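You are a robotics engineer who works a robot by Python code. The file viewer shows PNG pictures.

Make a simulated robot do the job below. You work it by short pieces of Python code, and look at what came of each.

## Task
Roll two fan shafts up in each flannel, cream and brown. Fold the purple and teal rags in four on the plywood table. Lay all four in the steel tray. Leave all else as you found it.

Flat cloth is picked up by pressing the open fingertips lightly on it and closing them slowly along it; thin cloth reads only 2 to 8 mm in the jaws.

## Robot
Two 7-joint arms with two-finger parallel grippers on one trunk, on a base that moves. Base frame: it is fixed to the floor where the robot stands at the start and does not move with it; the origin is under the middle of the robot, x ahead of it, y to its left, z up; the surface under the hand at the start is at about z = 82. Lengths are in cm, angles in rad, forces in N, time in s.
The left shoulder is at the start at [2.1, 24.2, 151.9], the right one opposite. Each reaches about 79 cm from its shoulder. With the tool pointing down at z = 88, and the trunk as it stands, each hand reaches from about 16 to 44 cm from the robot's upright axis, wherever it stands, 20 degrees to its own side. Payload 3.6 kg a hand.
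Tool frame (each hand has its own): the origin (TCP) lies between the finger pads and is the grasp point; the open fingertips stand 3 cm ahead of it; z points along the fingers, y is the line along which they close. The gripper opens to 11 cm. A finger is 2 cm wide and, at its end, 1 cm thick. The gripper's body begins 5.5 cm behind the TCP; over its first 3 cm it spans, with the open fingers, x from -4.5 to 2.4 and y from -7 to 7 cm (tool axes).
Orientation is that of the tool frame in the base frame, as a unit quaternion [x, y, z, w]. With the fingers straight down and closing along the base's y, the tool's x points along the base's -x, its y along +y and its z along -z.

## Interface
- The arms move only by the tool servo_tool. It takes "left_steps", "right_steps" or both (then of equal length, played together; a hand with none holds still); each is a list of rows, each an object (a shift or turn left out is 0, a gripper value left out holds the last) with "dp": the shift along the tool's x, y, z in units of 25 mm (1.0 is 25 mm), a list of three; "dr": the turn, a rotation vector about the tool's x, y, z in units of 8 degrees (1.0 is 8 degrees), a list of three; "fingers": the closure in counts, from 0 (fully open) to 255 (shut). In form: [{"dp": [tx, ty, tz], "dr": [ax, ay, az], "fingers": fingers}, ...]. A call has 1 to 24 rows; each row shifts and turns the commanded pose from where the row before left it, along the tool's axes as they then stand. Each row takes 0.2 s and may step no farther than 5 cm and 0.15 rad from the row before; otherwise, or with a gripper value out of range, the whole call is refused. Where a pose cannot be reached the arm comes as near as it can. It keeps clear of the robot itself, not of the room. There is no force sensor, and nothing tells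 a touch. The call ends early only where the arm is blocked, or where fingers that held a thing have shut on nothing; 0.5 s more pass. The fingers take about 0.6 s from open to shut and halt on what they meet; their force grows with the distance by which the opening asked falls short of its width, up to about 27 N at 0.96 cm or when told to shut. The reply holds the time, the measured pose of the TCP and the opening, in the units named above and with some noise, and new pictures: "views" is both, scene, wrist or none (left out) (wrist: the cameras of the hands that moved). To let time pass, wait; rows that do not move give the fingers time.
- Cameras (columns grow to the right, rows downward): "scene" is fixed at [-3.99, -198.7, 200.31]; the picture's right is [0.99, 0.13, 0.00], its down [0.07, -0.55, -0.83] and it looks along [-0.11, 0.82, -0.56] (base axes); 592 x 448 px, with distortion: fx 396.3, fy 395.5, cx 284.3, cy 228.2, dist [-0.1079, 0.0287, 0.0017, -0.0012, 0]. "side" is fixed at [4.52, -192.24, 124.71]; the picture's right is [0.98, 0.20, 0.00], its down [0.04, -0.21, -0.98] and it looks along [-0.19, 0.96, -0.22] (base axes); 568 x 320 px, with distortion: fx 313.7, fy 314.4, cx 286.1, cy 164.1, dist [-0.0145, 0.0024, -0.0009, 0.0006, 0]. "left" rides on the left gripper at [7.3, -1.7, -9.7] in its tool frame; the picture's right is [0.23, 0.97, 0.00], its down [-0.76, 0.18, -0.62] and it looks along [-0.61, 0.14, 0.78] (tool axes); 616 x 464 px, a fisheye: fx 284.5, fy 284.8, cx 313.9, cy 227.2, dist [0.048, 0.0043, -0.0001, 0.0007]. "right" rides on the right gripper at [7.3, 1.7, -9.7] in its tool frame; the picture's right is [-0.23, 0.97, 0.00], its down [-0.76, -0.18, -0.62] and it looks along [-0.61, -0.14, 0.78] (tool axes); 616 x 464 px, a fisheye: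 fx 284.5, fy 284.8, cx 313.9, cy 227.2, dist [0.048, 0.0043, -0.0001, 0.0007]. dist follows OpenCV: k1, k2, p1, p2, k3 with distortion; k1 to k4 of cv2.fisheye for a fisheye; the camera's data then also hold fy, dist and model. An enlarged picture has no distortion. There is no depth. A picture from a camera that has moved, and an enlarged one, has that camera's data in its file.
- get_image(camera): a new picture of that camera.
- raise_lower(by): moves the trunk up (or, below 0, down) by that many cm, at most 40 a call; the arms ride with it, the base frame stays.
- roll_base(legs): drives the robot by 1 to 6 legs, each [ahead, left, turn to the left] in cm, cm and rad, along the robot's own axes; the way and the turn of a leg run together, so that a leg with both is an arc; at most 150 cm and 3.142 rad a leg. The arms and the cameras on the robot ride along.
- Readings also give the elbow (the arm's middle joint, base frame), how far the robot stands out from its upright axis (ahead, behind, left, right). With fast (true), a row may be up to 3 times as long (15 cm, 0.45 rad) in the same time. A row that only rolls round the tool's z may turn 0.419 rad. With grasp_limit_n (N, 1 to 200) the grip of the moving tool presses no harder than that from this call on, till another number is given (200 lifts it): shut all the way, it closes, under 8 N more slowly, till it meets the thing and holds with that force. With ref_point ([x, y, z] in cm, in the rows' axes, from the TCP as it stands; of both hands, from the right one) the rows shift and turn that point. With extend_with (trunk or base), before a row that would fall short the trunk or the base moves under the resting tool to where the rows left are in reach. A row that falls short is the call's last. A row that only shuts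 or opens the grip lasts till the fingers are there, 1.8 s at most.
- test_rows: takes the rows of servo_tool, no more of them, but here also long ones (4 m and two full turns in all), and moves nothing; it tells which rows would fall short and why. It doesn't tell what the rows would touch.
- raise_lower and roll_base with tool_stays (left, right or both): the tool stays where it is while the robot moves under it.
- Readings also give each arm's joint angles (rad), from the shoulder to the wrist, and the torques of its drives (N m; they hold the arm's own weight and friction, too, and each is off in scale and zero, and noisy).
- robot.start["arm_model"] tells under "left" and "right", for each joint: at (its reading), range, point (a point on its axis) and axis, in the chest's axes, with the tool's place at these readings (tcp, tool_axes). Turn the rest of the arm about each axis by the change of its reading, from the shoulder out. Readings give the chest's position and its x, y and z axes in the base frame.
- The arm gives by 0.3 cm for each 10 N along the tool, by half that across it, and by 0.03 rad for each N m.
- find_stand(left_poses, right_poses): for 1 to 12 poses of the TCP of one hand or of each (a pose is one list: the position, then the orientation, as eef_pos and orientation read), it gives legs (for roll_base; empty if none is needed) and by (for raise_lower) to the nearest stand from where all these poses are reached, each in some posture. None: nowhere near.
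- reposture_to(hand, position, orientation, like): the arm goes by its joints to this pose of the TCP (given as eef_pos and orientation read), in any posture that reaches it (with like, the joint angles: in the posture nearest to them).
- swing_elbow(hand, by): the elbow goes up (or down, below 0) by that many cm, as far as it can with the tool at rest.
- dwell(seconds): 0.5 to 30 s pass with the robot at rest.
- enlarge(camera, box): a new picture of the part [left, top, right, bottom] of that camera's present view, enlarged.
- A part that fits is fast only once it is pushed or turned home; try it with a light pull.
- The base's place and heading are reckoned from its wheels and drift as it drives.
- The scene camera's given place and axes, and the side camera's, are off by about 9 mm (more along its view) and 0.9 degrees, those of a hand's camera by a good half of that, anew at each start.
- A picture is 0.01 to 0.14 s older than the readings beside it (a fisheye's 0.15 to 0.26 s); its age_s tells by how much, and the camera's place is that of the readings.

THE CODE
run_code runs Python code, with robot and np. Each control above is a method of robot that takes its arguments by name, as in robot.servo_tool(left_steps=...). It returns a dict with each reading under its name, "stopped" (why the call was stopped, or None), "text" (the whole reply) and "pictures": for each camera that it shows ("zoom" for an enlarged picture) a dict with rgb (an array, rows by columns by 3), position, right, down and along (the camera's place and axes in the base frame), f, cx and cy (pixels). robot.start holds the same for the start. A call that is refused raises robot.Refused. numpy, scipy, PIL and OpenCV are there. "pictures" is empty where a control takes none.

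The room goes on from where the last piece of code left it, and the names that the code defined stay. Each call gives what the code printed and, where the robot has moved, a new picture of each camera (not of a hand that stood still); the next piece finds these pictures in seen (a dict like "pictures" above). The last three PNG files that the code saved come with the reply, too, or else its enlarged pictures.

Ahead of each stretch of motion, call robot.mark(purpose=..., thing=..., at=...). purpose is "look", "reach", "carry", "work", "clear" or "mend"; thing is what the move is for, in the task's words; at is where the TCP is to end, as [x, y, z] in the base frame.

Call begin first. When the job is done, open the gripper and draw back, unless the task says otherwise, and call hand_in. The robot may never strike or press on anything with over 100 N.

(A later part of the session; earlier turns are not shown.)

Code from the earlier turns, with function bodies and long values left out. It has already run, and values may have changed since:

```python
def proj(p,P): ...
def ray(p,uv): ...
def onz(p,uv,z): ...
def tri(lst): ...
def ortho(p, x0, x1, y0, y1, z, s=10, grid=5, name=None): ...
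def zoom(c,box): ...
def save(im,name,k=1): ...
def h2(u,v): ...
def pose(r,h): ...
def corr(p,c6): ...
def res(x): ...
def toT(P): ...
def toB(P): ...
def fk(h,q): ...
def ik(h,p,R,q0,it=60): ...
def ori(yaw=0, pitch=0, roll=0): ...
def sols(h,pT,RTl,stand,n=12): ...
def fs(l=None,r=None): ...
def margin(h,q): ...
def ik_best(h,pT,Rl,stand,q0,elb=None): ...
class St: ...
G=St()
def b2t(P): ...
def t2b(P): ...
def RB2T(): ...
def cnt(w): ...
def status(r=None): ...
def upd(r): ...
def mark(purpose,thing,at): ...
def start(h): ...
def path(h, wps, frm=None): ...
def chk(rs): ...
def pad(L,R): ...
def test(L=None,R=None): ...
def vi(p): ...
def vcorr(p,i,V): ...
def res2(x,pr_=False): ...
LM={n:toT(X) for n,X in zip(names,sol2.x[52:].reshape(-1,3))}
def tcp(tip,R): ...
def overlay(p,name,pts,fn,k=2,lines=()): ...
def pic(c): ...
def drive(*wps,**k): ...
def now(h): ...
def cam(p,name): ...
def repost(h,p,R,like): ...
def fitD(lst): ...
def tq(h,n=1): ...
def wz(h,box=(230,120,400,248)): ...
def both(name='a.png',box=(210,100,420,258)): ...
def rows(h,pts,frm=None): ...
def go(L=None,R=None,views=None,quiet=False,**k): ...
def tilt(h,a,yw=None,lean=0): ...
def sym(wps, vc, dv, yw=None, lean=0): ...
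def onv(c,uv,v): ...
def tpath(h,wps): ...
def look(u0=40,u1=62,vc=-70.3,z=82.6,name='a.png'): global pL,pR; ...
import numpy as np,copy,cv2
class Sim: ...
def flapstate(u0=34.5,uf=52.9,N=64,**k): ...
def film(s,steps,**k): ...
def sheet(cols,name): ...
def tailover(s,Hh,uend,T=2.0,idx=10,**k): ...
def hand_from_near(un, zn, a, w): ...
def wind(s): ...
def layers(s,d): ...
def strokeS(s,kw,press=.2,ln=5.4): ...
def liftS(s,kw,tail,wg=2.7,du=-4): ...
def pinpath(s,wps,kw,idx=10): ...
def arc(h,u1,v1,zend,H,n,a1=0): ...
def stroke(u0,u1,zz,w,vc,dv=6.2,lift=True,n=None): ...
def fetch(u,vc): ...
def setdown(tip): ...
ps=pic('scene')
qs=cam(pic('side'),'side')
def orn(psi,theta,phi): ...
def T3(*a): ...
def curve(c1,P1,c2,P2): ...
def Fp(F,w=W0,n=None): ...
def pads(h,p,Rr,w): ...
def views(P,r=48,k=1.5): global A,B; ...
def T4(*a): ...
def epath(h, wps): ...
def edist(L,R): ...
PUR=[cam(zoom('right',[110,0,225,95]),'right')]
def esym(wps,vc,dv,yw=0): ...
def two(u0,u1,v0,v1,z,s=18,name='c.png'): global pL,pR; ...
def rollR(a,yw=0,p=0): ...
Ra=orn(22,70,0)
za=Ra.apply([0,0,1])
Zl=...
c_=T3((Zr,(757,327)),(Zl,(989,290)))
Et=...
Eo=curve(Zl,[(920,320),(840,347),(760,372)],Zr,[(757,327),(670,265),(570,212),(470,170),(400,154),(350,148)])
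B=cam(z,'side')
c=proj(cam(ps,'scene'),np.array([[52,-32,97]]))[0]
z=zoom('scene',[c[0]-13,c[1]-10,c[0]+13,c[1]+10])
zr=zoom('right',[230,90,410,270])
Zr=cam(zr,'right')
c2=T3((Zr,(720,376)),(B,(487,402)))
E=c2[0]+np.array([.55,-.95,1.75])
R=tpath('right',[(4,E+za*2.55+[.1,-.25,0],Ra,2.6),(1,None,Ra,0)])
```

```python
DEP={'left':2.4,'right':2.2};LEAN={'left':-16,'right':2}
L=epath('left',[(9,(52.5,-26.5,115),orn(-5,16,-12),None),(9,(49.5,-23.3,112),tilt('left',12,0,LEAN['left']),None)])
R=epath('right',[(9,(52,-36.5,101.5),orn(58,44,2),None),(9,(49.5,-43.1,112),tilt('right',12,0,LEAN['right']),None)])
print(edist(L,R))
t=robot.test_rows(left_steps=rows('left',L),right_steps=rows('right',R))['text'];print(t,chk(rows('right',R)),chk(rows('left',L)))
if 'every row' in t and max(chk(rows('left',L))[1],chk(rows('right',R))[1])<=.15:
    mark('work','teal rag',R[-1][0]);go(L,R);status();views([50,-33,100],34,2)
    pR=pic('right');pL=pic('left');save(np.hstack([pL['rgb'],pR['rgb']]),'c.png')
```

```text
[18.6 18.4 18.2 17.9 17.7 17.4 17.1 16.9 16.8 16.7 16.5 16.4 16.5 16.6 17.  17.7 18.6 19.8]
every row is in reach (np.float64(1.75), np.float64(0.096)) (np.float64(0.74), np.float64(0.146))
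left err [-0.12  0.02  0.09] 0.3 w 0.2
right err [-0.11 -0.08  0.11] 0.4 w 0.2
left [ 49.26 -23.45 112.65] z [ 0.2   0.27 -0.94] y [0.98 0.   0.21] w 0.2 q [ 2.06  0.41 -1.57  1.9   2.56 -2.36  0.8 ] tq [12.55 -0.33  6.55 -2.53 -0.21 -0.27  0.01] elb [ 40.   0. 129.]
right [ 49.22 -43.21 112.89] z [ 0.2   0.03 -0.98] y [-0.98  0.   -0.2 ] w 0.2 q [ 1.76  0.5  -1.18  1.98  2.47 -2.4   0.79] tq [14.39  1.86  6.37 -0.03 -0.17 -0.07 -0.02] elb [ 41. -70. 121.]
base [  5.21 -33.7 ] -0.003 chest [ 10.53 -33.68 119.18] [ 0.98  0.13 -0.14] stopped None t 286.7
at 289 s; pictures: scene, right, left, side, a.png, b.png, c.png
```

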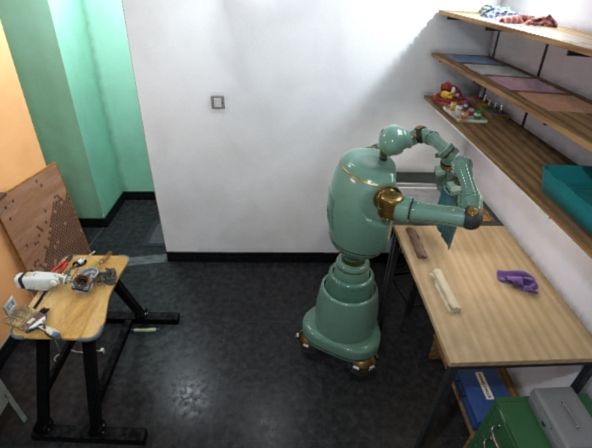

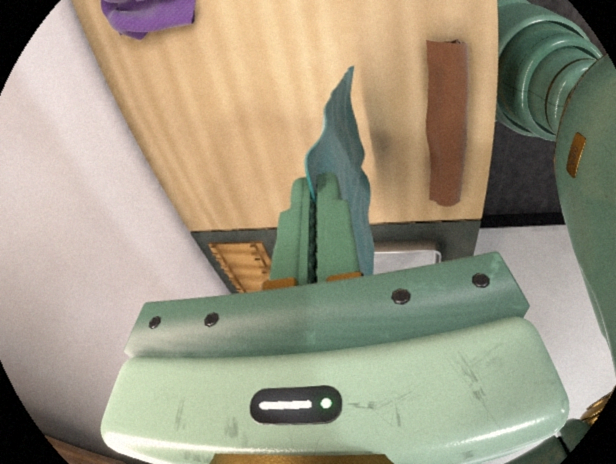

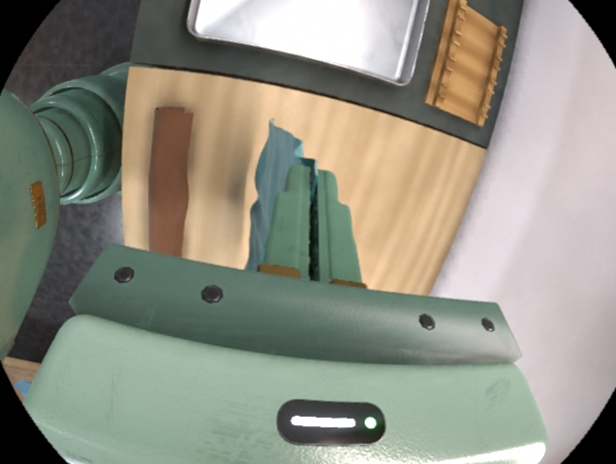

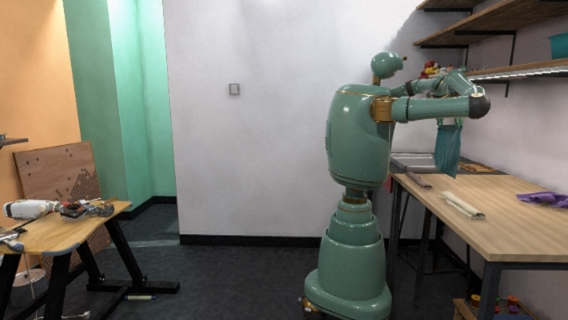

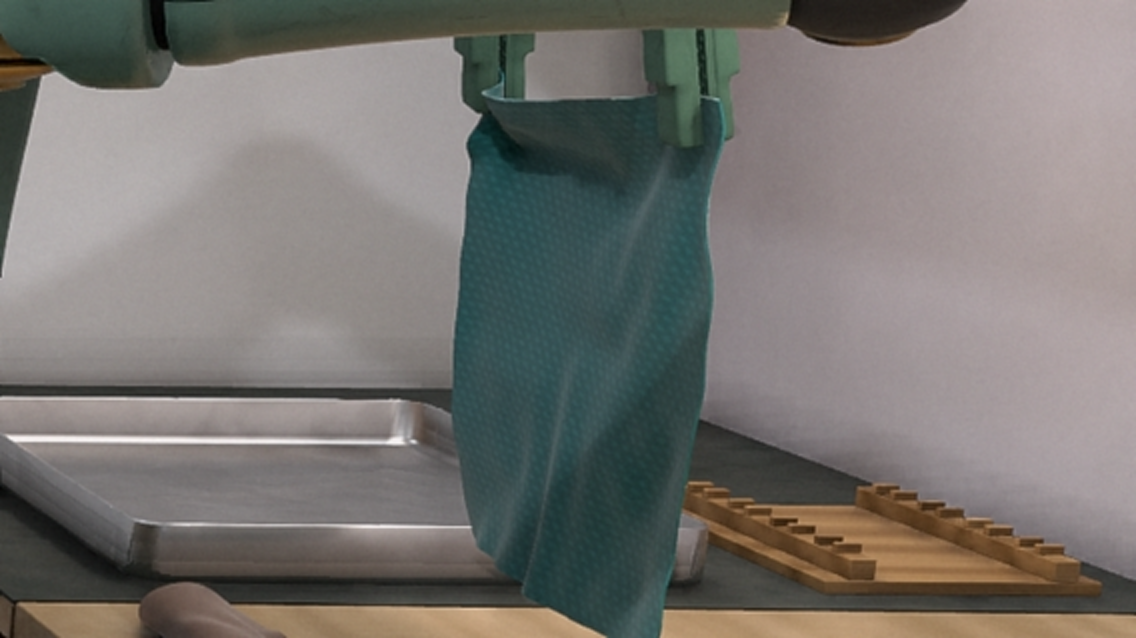

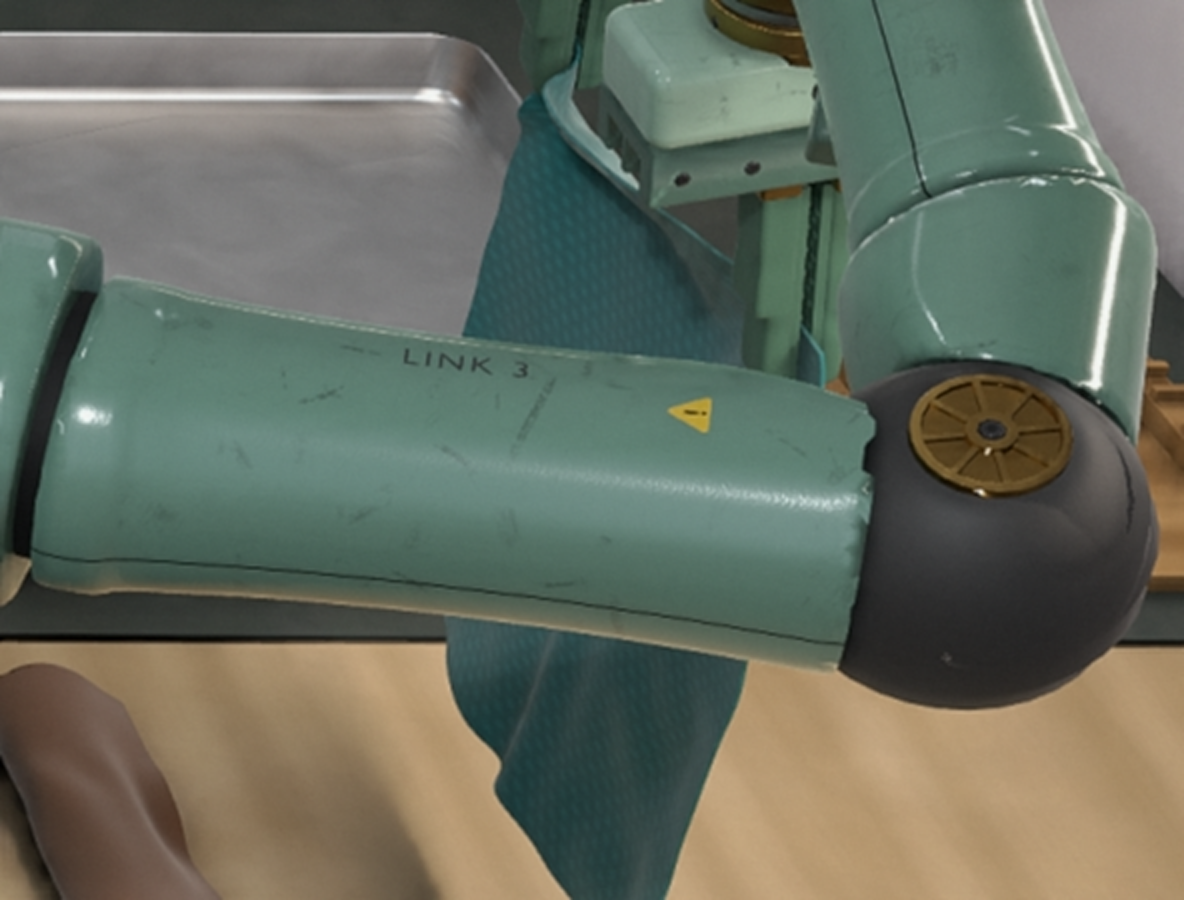

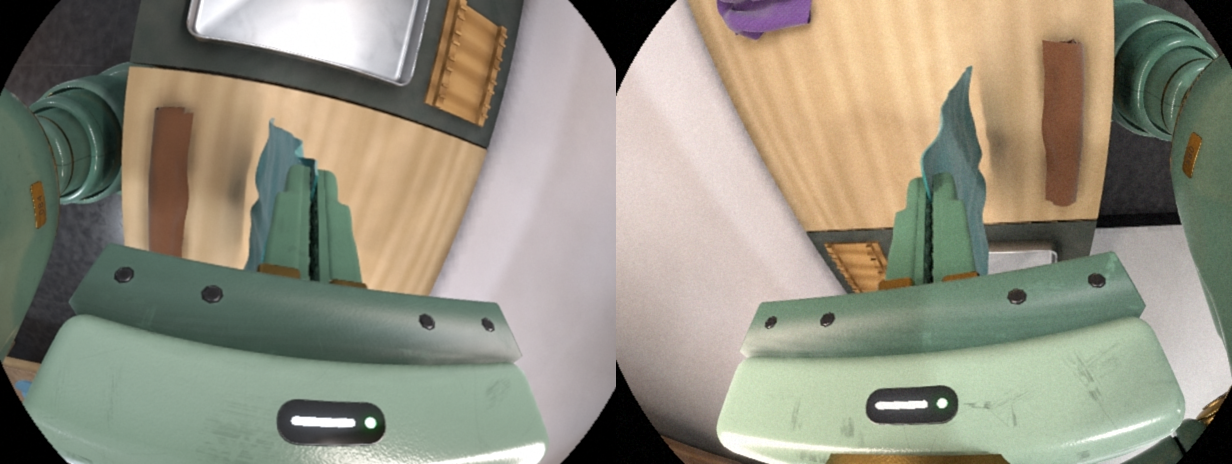

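```python
ps=pic('scene');q=cam(ps,'scene')
for uv in[(495,400),(475,445),(530,390),(560,400),(590,390)]:
    print(uv,[np.round(onz(q,uv,z)[0]) for z in(0,40,60,80)])
save(zoom('scene',[400,330,591,447]),'a.png',1.8)
save(zoom('side',[440,200,567,319]),'b.png',1.5)
print(G.r['stands out'],G.r['robot x, y, heading'],G.r['trunk travel left (down, up)'])
```

```text
(495, 400) [array([ 90., -73.,   0.]), array([ 66., -98.,  40.]), array([  54., -110.,   60.]), array([  42., -123.,   80.])]
(475, 445) [array([ 68., -98.,   0.]), array([  48., -118.,   40.]), array([  38., -128.,   60.]), array([  28., -138.,   80.])]
(530, 390) [array([114., -68.,   0.]), array([ 85., -94.,  40.]), array([  70., -106.,   60.]), array([  56., -119.,   80.])]
(560, 400) [array([129., -75.,  -0.]), array([ 97., -99.,  40.]), array([  81., -112.,   60.]), array([  65., -124.,   80.])]
(590, 390) [array([151., -69.,   0.]), array([115., -95.,  40.]), array([  97., -108.,   60.]), array([  79., -121.,   80.])]
[48.0, 32.0, 39.0, 44.0] [9.98, -31.9, 0.133] [-30.5, 45.8]
at 289 s; pictures: a.png, b.png
```

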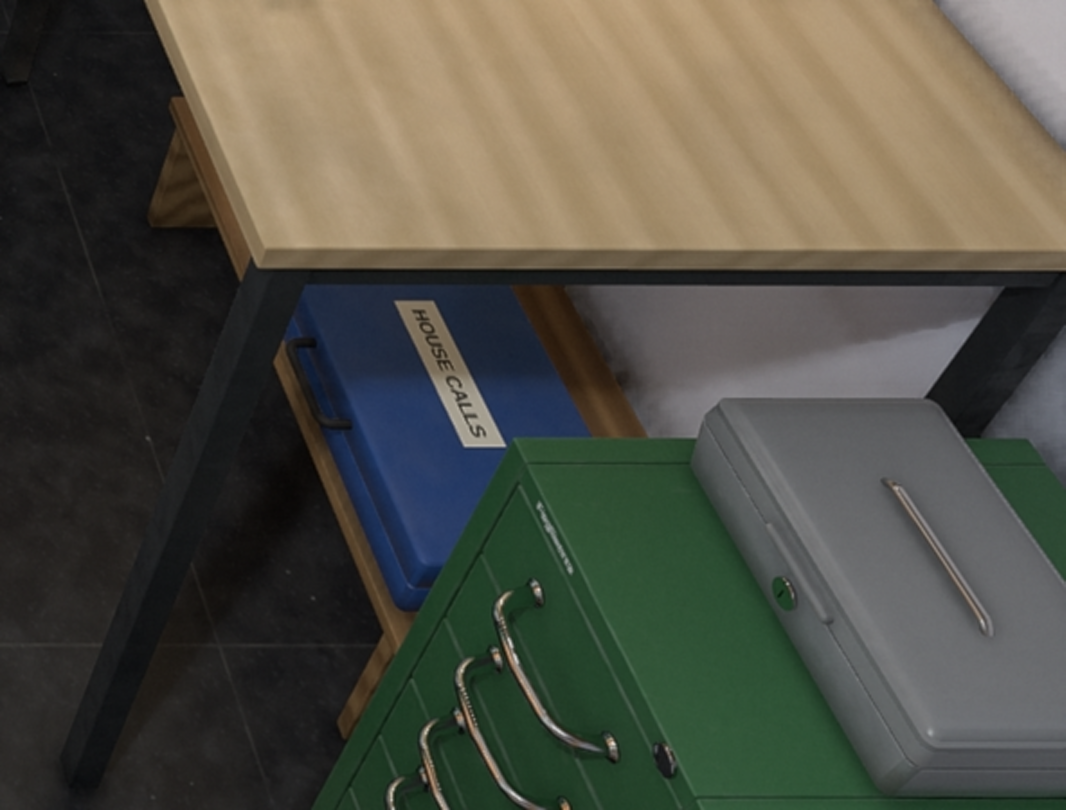

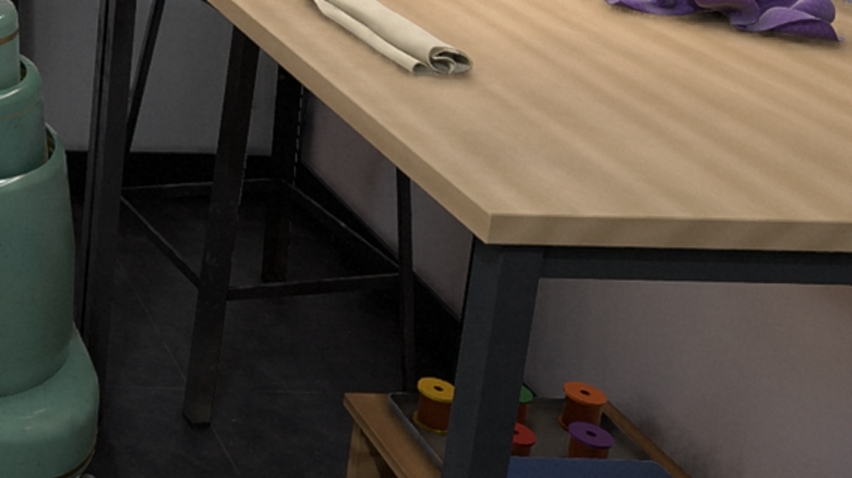

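```python
mark('carry','teal rag',[49.5,-104,112])
r=drive((3.2,-44,0),(3.2,-86,0),(5.8,-95,0));print(r['text'][:400]);status()
pR=pic('right');pL=pic('left')
save(np.hstack([overlay(pL,'left',LM,None,1),overlay(pR,'right',LM,None,1)]),'c.png')
```

```text
time_s: 294.0
left_eef_pos: [60.96, -74.75, 112.74]
left_orientation: [0.639, 0.75, 0.168, -0.036]
left_grip_width: 0.2
left_joint angles: [2.059, 0.41, -1.574, 1.899, 2.566, -2.361, 0.801]
left_joint torques: [12.31, 0.23, 6.73, -1.96, -0.41, -0.27, -0.03]
left_elbow: [49.31, -52.8, 129.01]
right_eef_pos: [63.42, -94.78, 113.25]
right_orientation: [0.747, -0.657, 0.056, -0.089]
right_grip_width: 
left [ 49.92 -83.51 112.64] z [ 0.2   0.27 -0.94] y [ 0.98 -0.01  0.21] w 0.2 q [ 2.06  0.41 -1.57  1.9   2.57 -2.36  0.8 ] tq [12.31  0.23  6.73 -1.96 -0.41 -0.27 -0.03] elb [ 41. -60. 129.]
right [  49.65 -103.24  112.88] z [ 0.21  0.03 -0.98] y [-0.98  0.01 -0.21] w 0.2 q [ 1.75  0.5  -1.18  1.98  2.47 -2.4   0.79] tq [14.5   1.26  6.12 -0.23 -0.15 -0.08  0.02] elb [  41. -130.  121.]
base [  5.56 -93.44] -0.011 chest [ 11.06 -93.34 119.17] [ 0.98  0.12 -0.14] stopped None t 294.0
at 295 s; pictures: scene, right, left, side, c.png
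```

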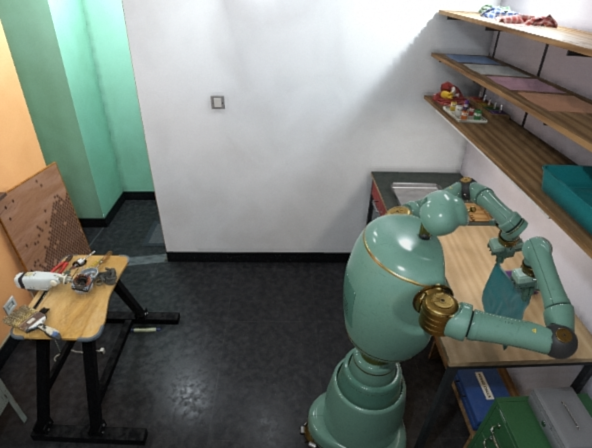

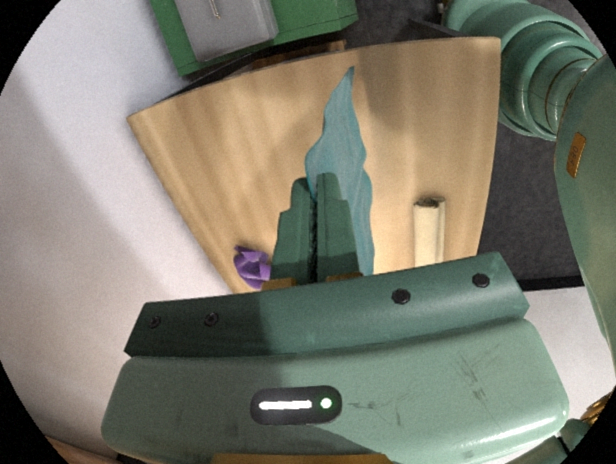

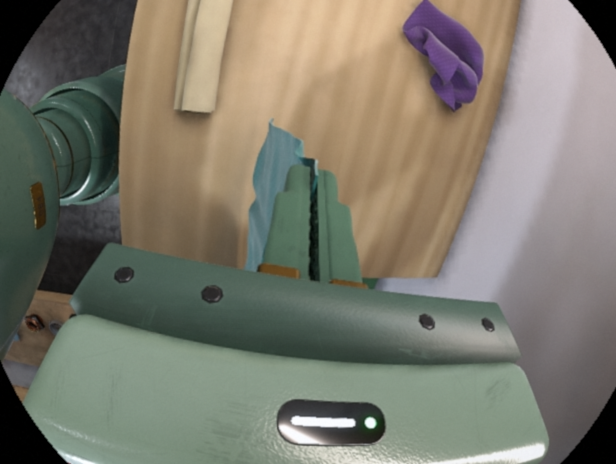

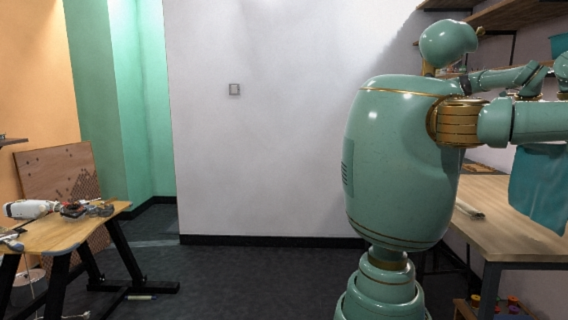

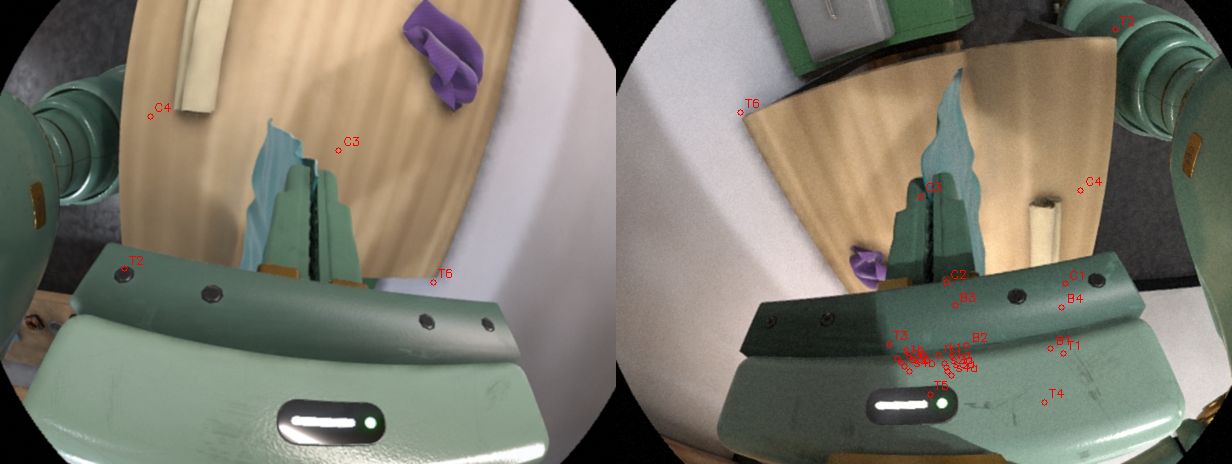

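```python
z1=zoom('right',[475,15,525,65]);z2=zoom('right',[105,92,155,142]);z3=zoom('left',[413,252,463,302])
save(np.hstack([z1['rgb'],z2['rgb'],z3['rgb']]),'a.png')
zp2=zoom('left',[385,0,505,120]);save(zp2,'b.png',2)
```

```text
at 296 s; pictures: a.png, b.png
```

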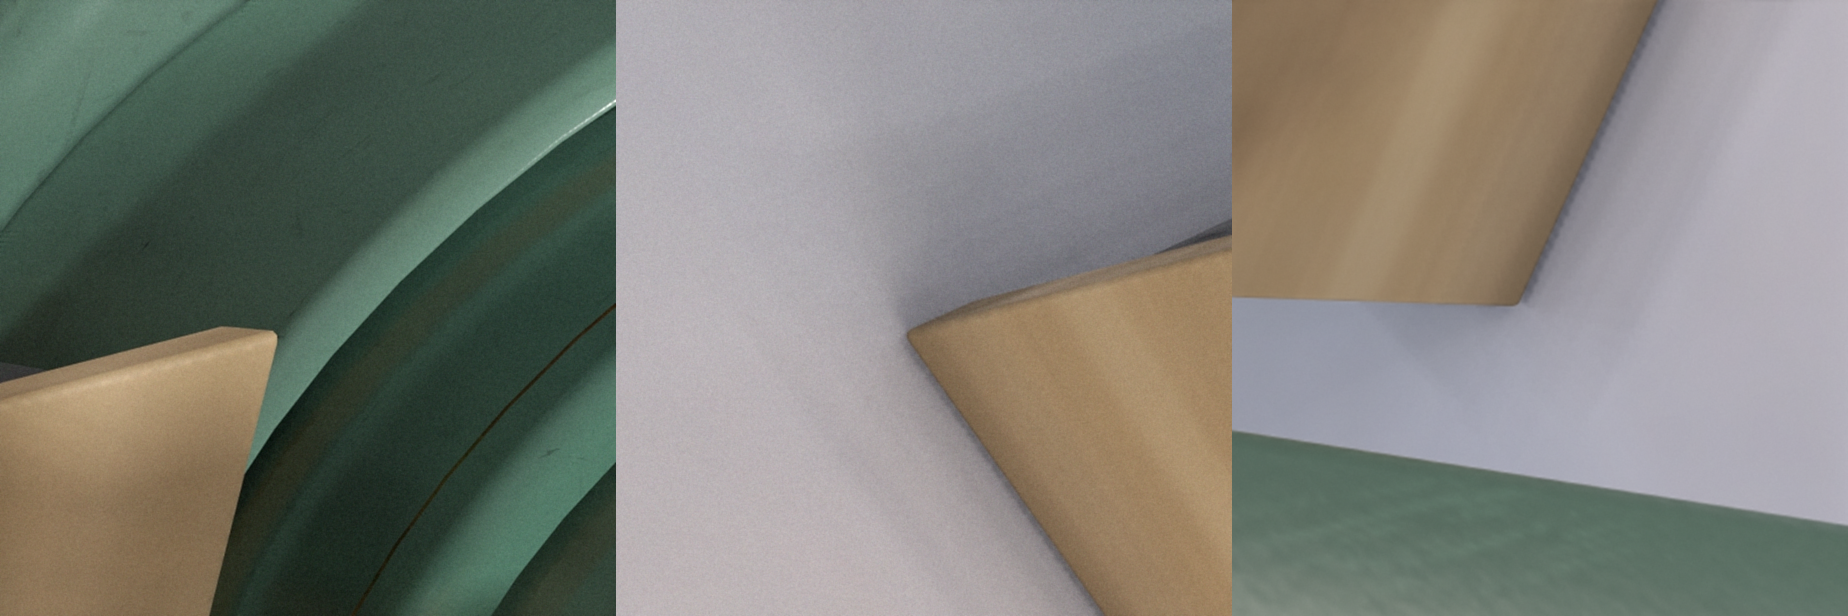

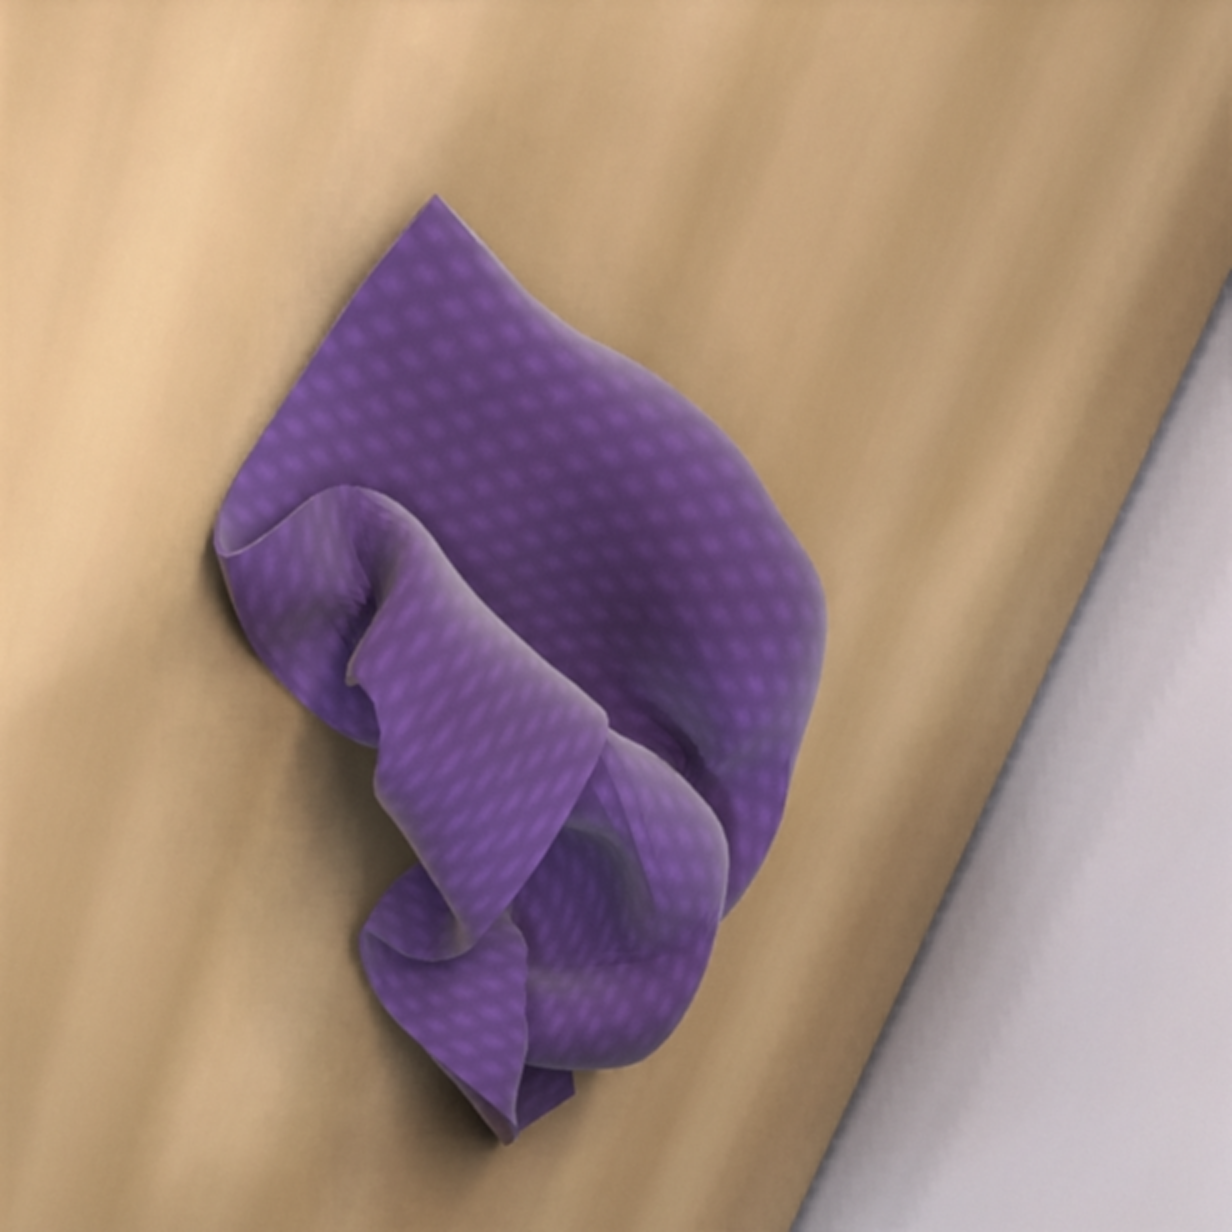

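```python
print(LM['T2'],LM['T6'])
for z_,nm,uv in[(z1,'right',(277,336)),(z2,'right',(909-616,338)),(z3,'left',(1519-1232,305))]: print(onz(cam(z_,nm),uv,81.8))
fitD([(z1,'right',np.array((277,336.)),LM['T2']),(z2,'right',np.array((909-616,338.)),LM['T6']),(z3,'left',np.array((1519-1232,305.)),LM['T6'])]);G.cmd={}
status()
for z_,nm,uv in[(z1,'right',(277,336)),(z2,'right',(909-616,338)),(z3,'left',(1519-1232,305))]: print(onz(cam(z_,nm),uv,81.8))
PUR.append(cam(zp2,'left'))
pR=pic('right');q=cam(ps,'scene')
print('box corner',tri([(cam(pR,'right'),(269,35)),(q,(400+722/1.8*191/592,330+400/1.8*191/592-11))]) )
print([onz(cam(pR,'right'),(269,35),z) for z in(60,70,75,80)],[onz(q,(529.5,391),z) for z in(60,70,75,80)])
save(ortho(cam(pR,'right'),28,96,-116,-84,81.8,s=12,grid=2),'a.png')
```

```text
[  30.19 -107.96   81.7 ] [  93.8 -107.9   81.8]
[[  30.09 -106.66   81.8 ]]
[[  94.36 -106.54   81.8 ]]
[[  94.49 -106.79   81.8 ]]
D [-0.52 -1.73] 0.0031 [-34.3  -0.2   1.6  -6.3  -6.5  -4.8  -0.1]
left [ 49.55 -84.71 112.64] z [ 0.2   0.27 -0.94] y [ 0.98 -0.01  0.21] w 0.2 q [ 2.06  0.41 -1.57  1.9   2.57 -2.36  0.8 ] tq [12.31  0.23  6.73 -1.96 -0.41 -0.27 -0.03] elb [ 41. -61. 129.]
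right [  49.26 -104.43  112.88] z [ 0.21  0.03 -0.98] y [-0.98  0.01 -0.21] w 0.2 q [ 1.75  0.5  -1.18  1.98  2.47 -2.4   0.79] tq [14.5   1.26  6.12 -0.23 -0.15 -0.08  0.02] elb [  41. -132.  121.]
base [  5.18 -94.58] -0.012 chest [ 10.68 -94.5  119.17] [ 0.98  0.12 -0.14] stopped None t 294.0
[[  29.69 -107.83   81.8 ]]
[[  93.97 -107.79   81.8 ]]
[[  94.1  -108.04   81.8 ]]
box corner (array([  64.83, -112.12,   68.  ]), [0.52, 0.52])
[array([[  68.25, -112.27,   60.  ]]), array([[  64.59, -112.39,   70.  ]]), array([[  62.76, -112.44,   75.  ]]), array([[  60.93, -112.5 ,   80.  ]])] [array([[  70.  , -106.95,   60.  ]]), array([[  62.82, -113.41,   70.  ]]), array([[  59.23, -116.64,   75.  ]]), array([[  55.64, -119.87,   80.  ]])]
at 296 s; pictures: a.png
```

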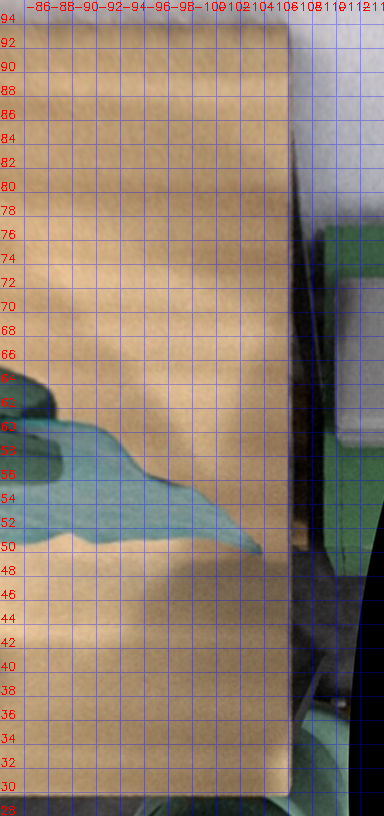

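```python
LEAN={'left':-19,'right':2};VC=-98.2
L,R=esym([(4,51.3,107.8,10,None),(3,55.8,104.3,7,None),(3,61.3,100.2,6,None),(3,65.8,96.3,9,None)],VC,10.25)
print(edist(L,R))
t=robot.test_rows(left_steps=rows('left',L),right_steps=rows('right',R))['text'];print(t)
if 'every row' in t:
    mark('work','teal rag',R[-1][0]);go(L,R);status();views([58,-100,88],48,2);two(44,72,-115,-81,82.1)
```

```text
[20.1 20.3 20.4 20.5 20.5 20.5 20.5 20.5 20.5 20.5 20.5 20.5 20.5]
every row is in reach
left err [-0.06 -0.02 -0.01] 0.4 w 0.2
right err [-0.05  0.01  0.03] 0.1 w 0.2
left [ 65.65 -88.17  96.85] z [ 0.14  0.33 -0.93] y [ 0.99 -0.    0.15] w 0.2 q [ 1.56  0.05 -1.42  1.    1.85 -2.24  0.17] tq [17.28 -0.82  5.13  0.76 -0.58 -0.27  0.02] elb [ 44. -72. 114.]
right [  65.62 -108.47   97.12] z [ 0.16  0.03 -0.99] y [-0.99  0.   -0.16] w 0.2 q [ 1.3   0.31 -0.93  1.3   1.72 -2.21 -0.05] tq [17.38  1.9   5.18  3.78 -0.17  0.07  0.  ] elb [  41. -126.  108.]
base [  5.17 -94.57] -0.012 chest [ 10.7  -94.56 119.12] [ 0.98  0.12 -0.14] stopped None t 299.2
at 299 s; pictures: scene, right, left, side, a.png, b.png, c.png
```

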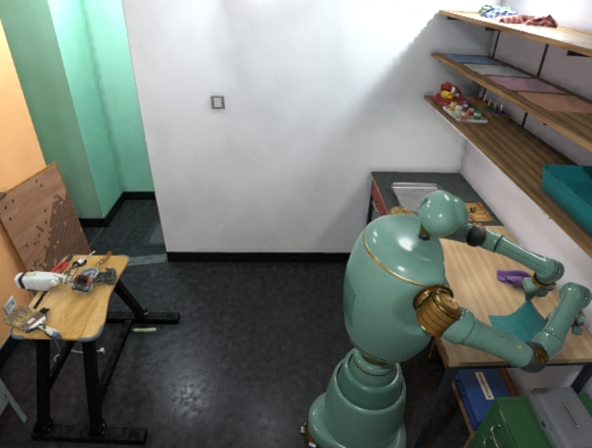

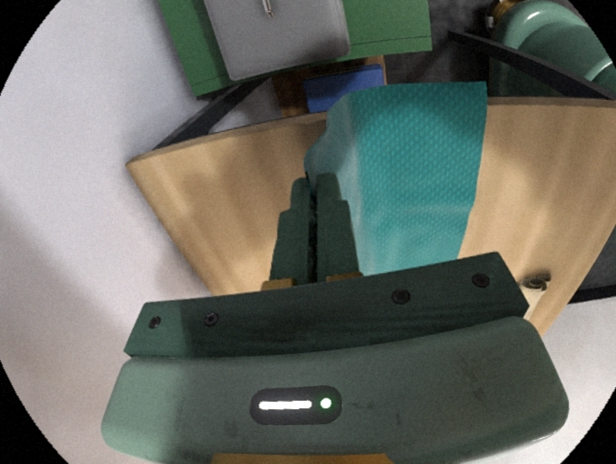

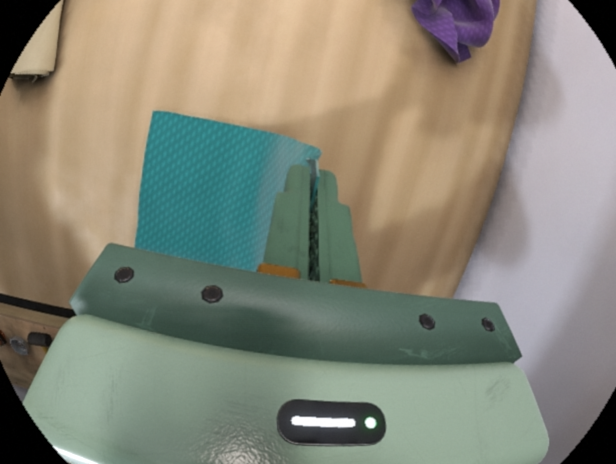

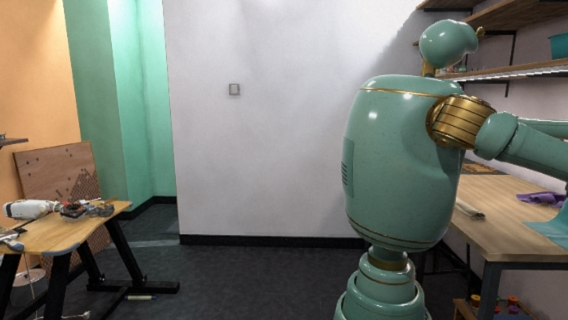

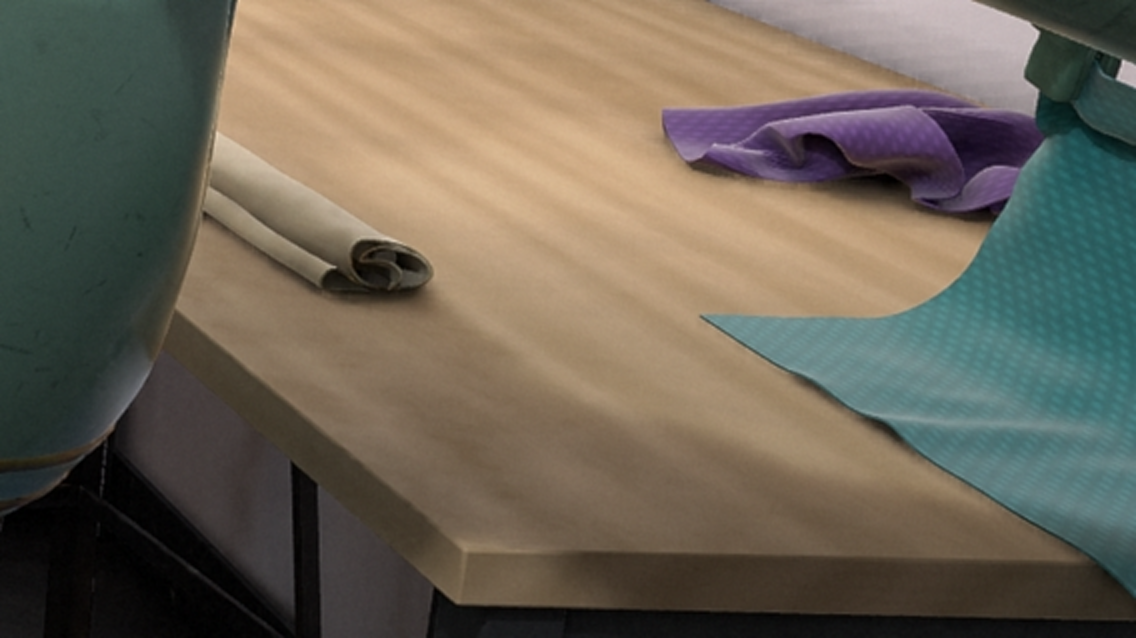

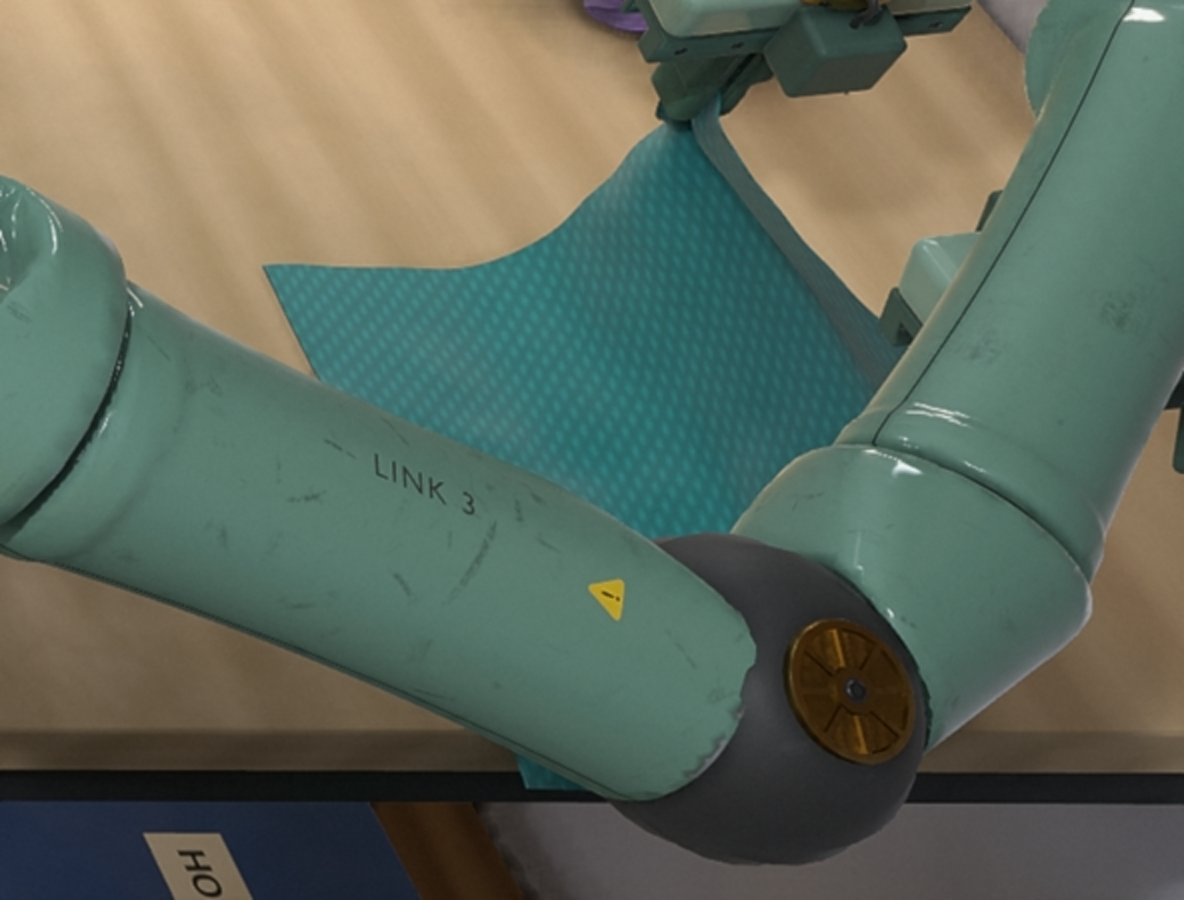

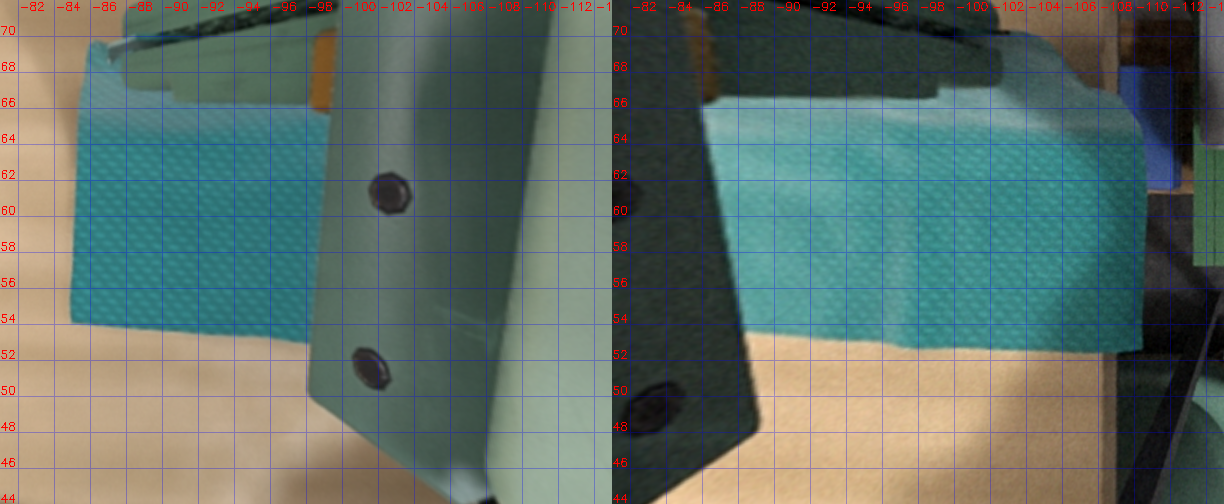

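```python
c=proj(cam(ps,'scene'),np.array([[66,-94,96]]))[0];z=zoom('scene',[c[0]-28,c[1]-22,c[0]+28,c[1]+22]);overlay(z,'scene',list(np.linspace([65.8,-87.95,96.3],[65.8,-108.45,96.3],6)),'a.png',2)
save(np.hstack([zoom('left',[270,130,360,230])['rgb'],zoom('right',[270,120,370,230])['rgb']]),'b.png')
save(zoom('right',[320,60,520,200]),'c.png',1.5)
```

```text
at 299 s; pictures: a.png, b.png, c.png
```

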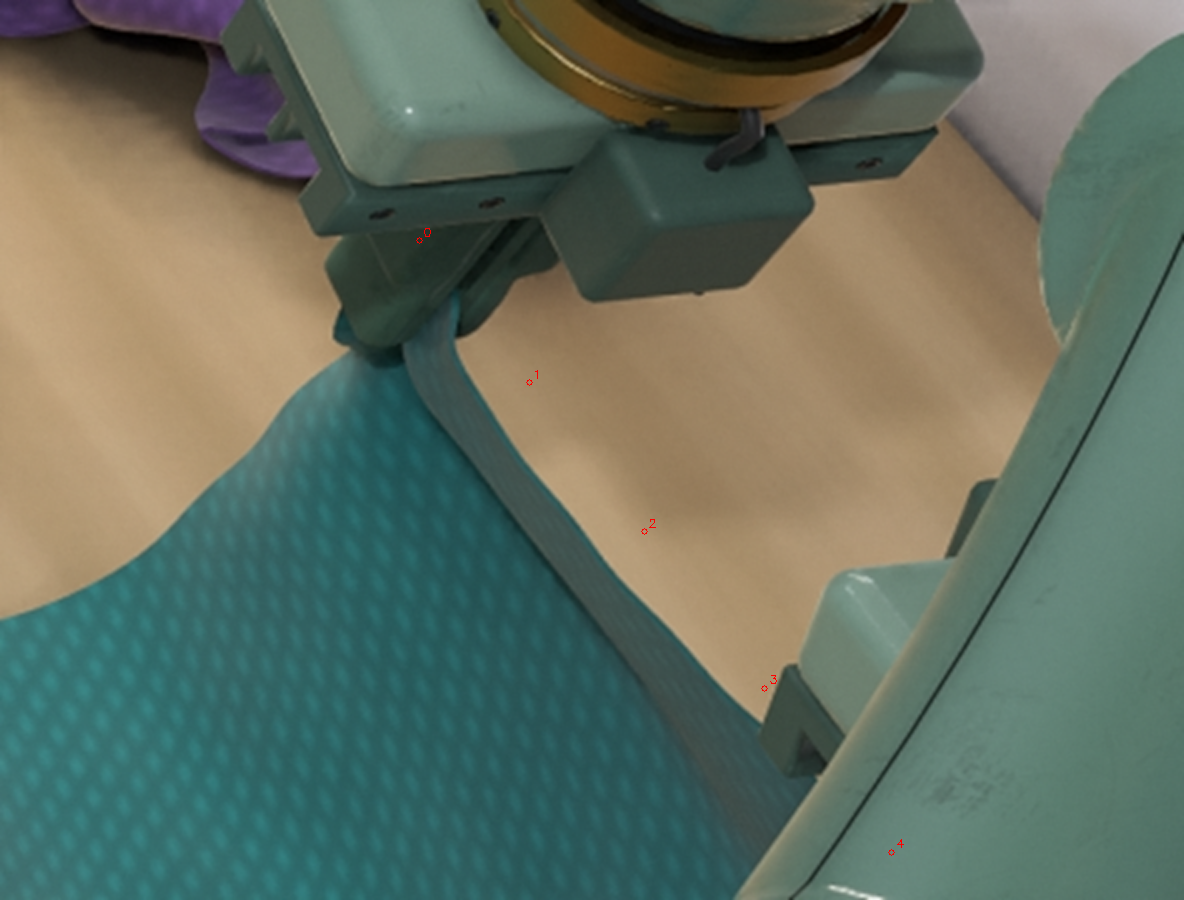

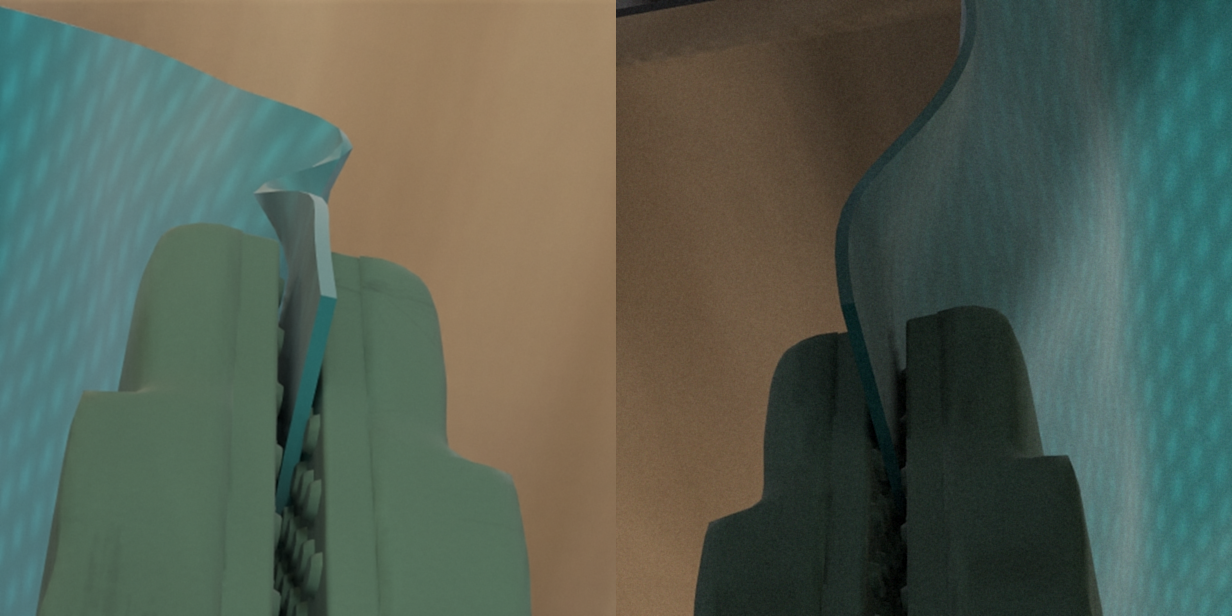

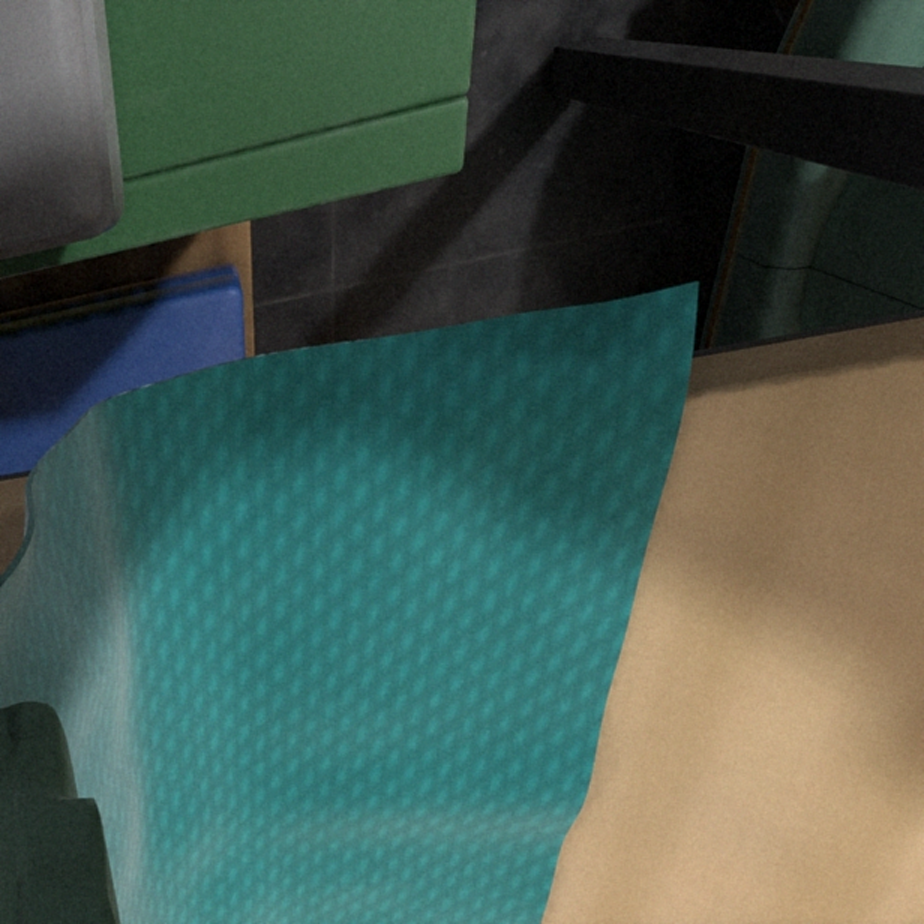

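```python
LEAN={'left':-22,'right':2}
def lowpt(p,Rr):
    C=np.array([p+Rr.apply([x,y,z]) for x in(-4.5,2.4) for y in(-7,7) for z in(-5.5,-8.5)]);return np.round(C[C[:,2].argmin()],1)
L,R=esym([(3,62.3,95,17,None),(3,57.7,90.5,32,None),(3,54.25,85.3,42,None)],-97.45,10.35,-4.2)
print(edist(L,R),lowpt(*L[-1][:2]),lowpt(*R[-1][:2]))
t=robot.test_rows(left_steps=rows('left',L),right_steps=rows('right',R))['text'];print(t)
if 'every row' in t and lowpt(*L[-1][:2])[2]>82.8:
    mark('work','teal rag',R[-1][0]);go(L,R);status();views([58,-100,86],40,2);two(44,72,-115,-81,82.1)
```

```text
[20.6 20.7 20.7 20.7 20.7 20.7 20.7 20.7 20.7] [ 46.7 -93.   83.6] [  44.  -109.7   85.2]
every row is in reach
left err [-0.07 -0.06  0.02] 0.4 w 0.2
right err [ 0.01  0.03 -0.  ] 0.1 w 0.2
left [ 54.55 -87.38  85.73] z [ 0.65  0.32 -0.69] y [ 0.74 -0.06  0.67] w 0.2 q [ 1.29  0.28 -1.77  1.79  1.18 -2.23  0.9 ] tq [12.23 -2.15  5.95  0.8  -0.86 -0.64  0.  ] elb [ 41. -65. 106.]
right [  52.96 -107.73   85.89] z [ 0.67 -0.01 -0.74] y [-0.74  0.05 -0.67] w 0.2 q [ 0.79  0.6  -1.18  2.09  0.69 -1.81  0.29] tq [10.27  3.31  5.09  4.78 -0.77 -0.16  0.02] elb [  29. -134.   98.]
base [  5.17 -94.57] -0.012 chest [ 10.68 -94.54 119.23] [ 0.98  0.12 -0.14] stopped None t 301.6
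at 302 s; pictures: scene, right, left, side, a.png, b.png, c.png
```

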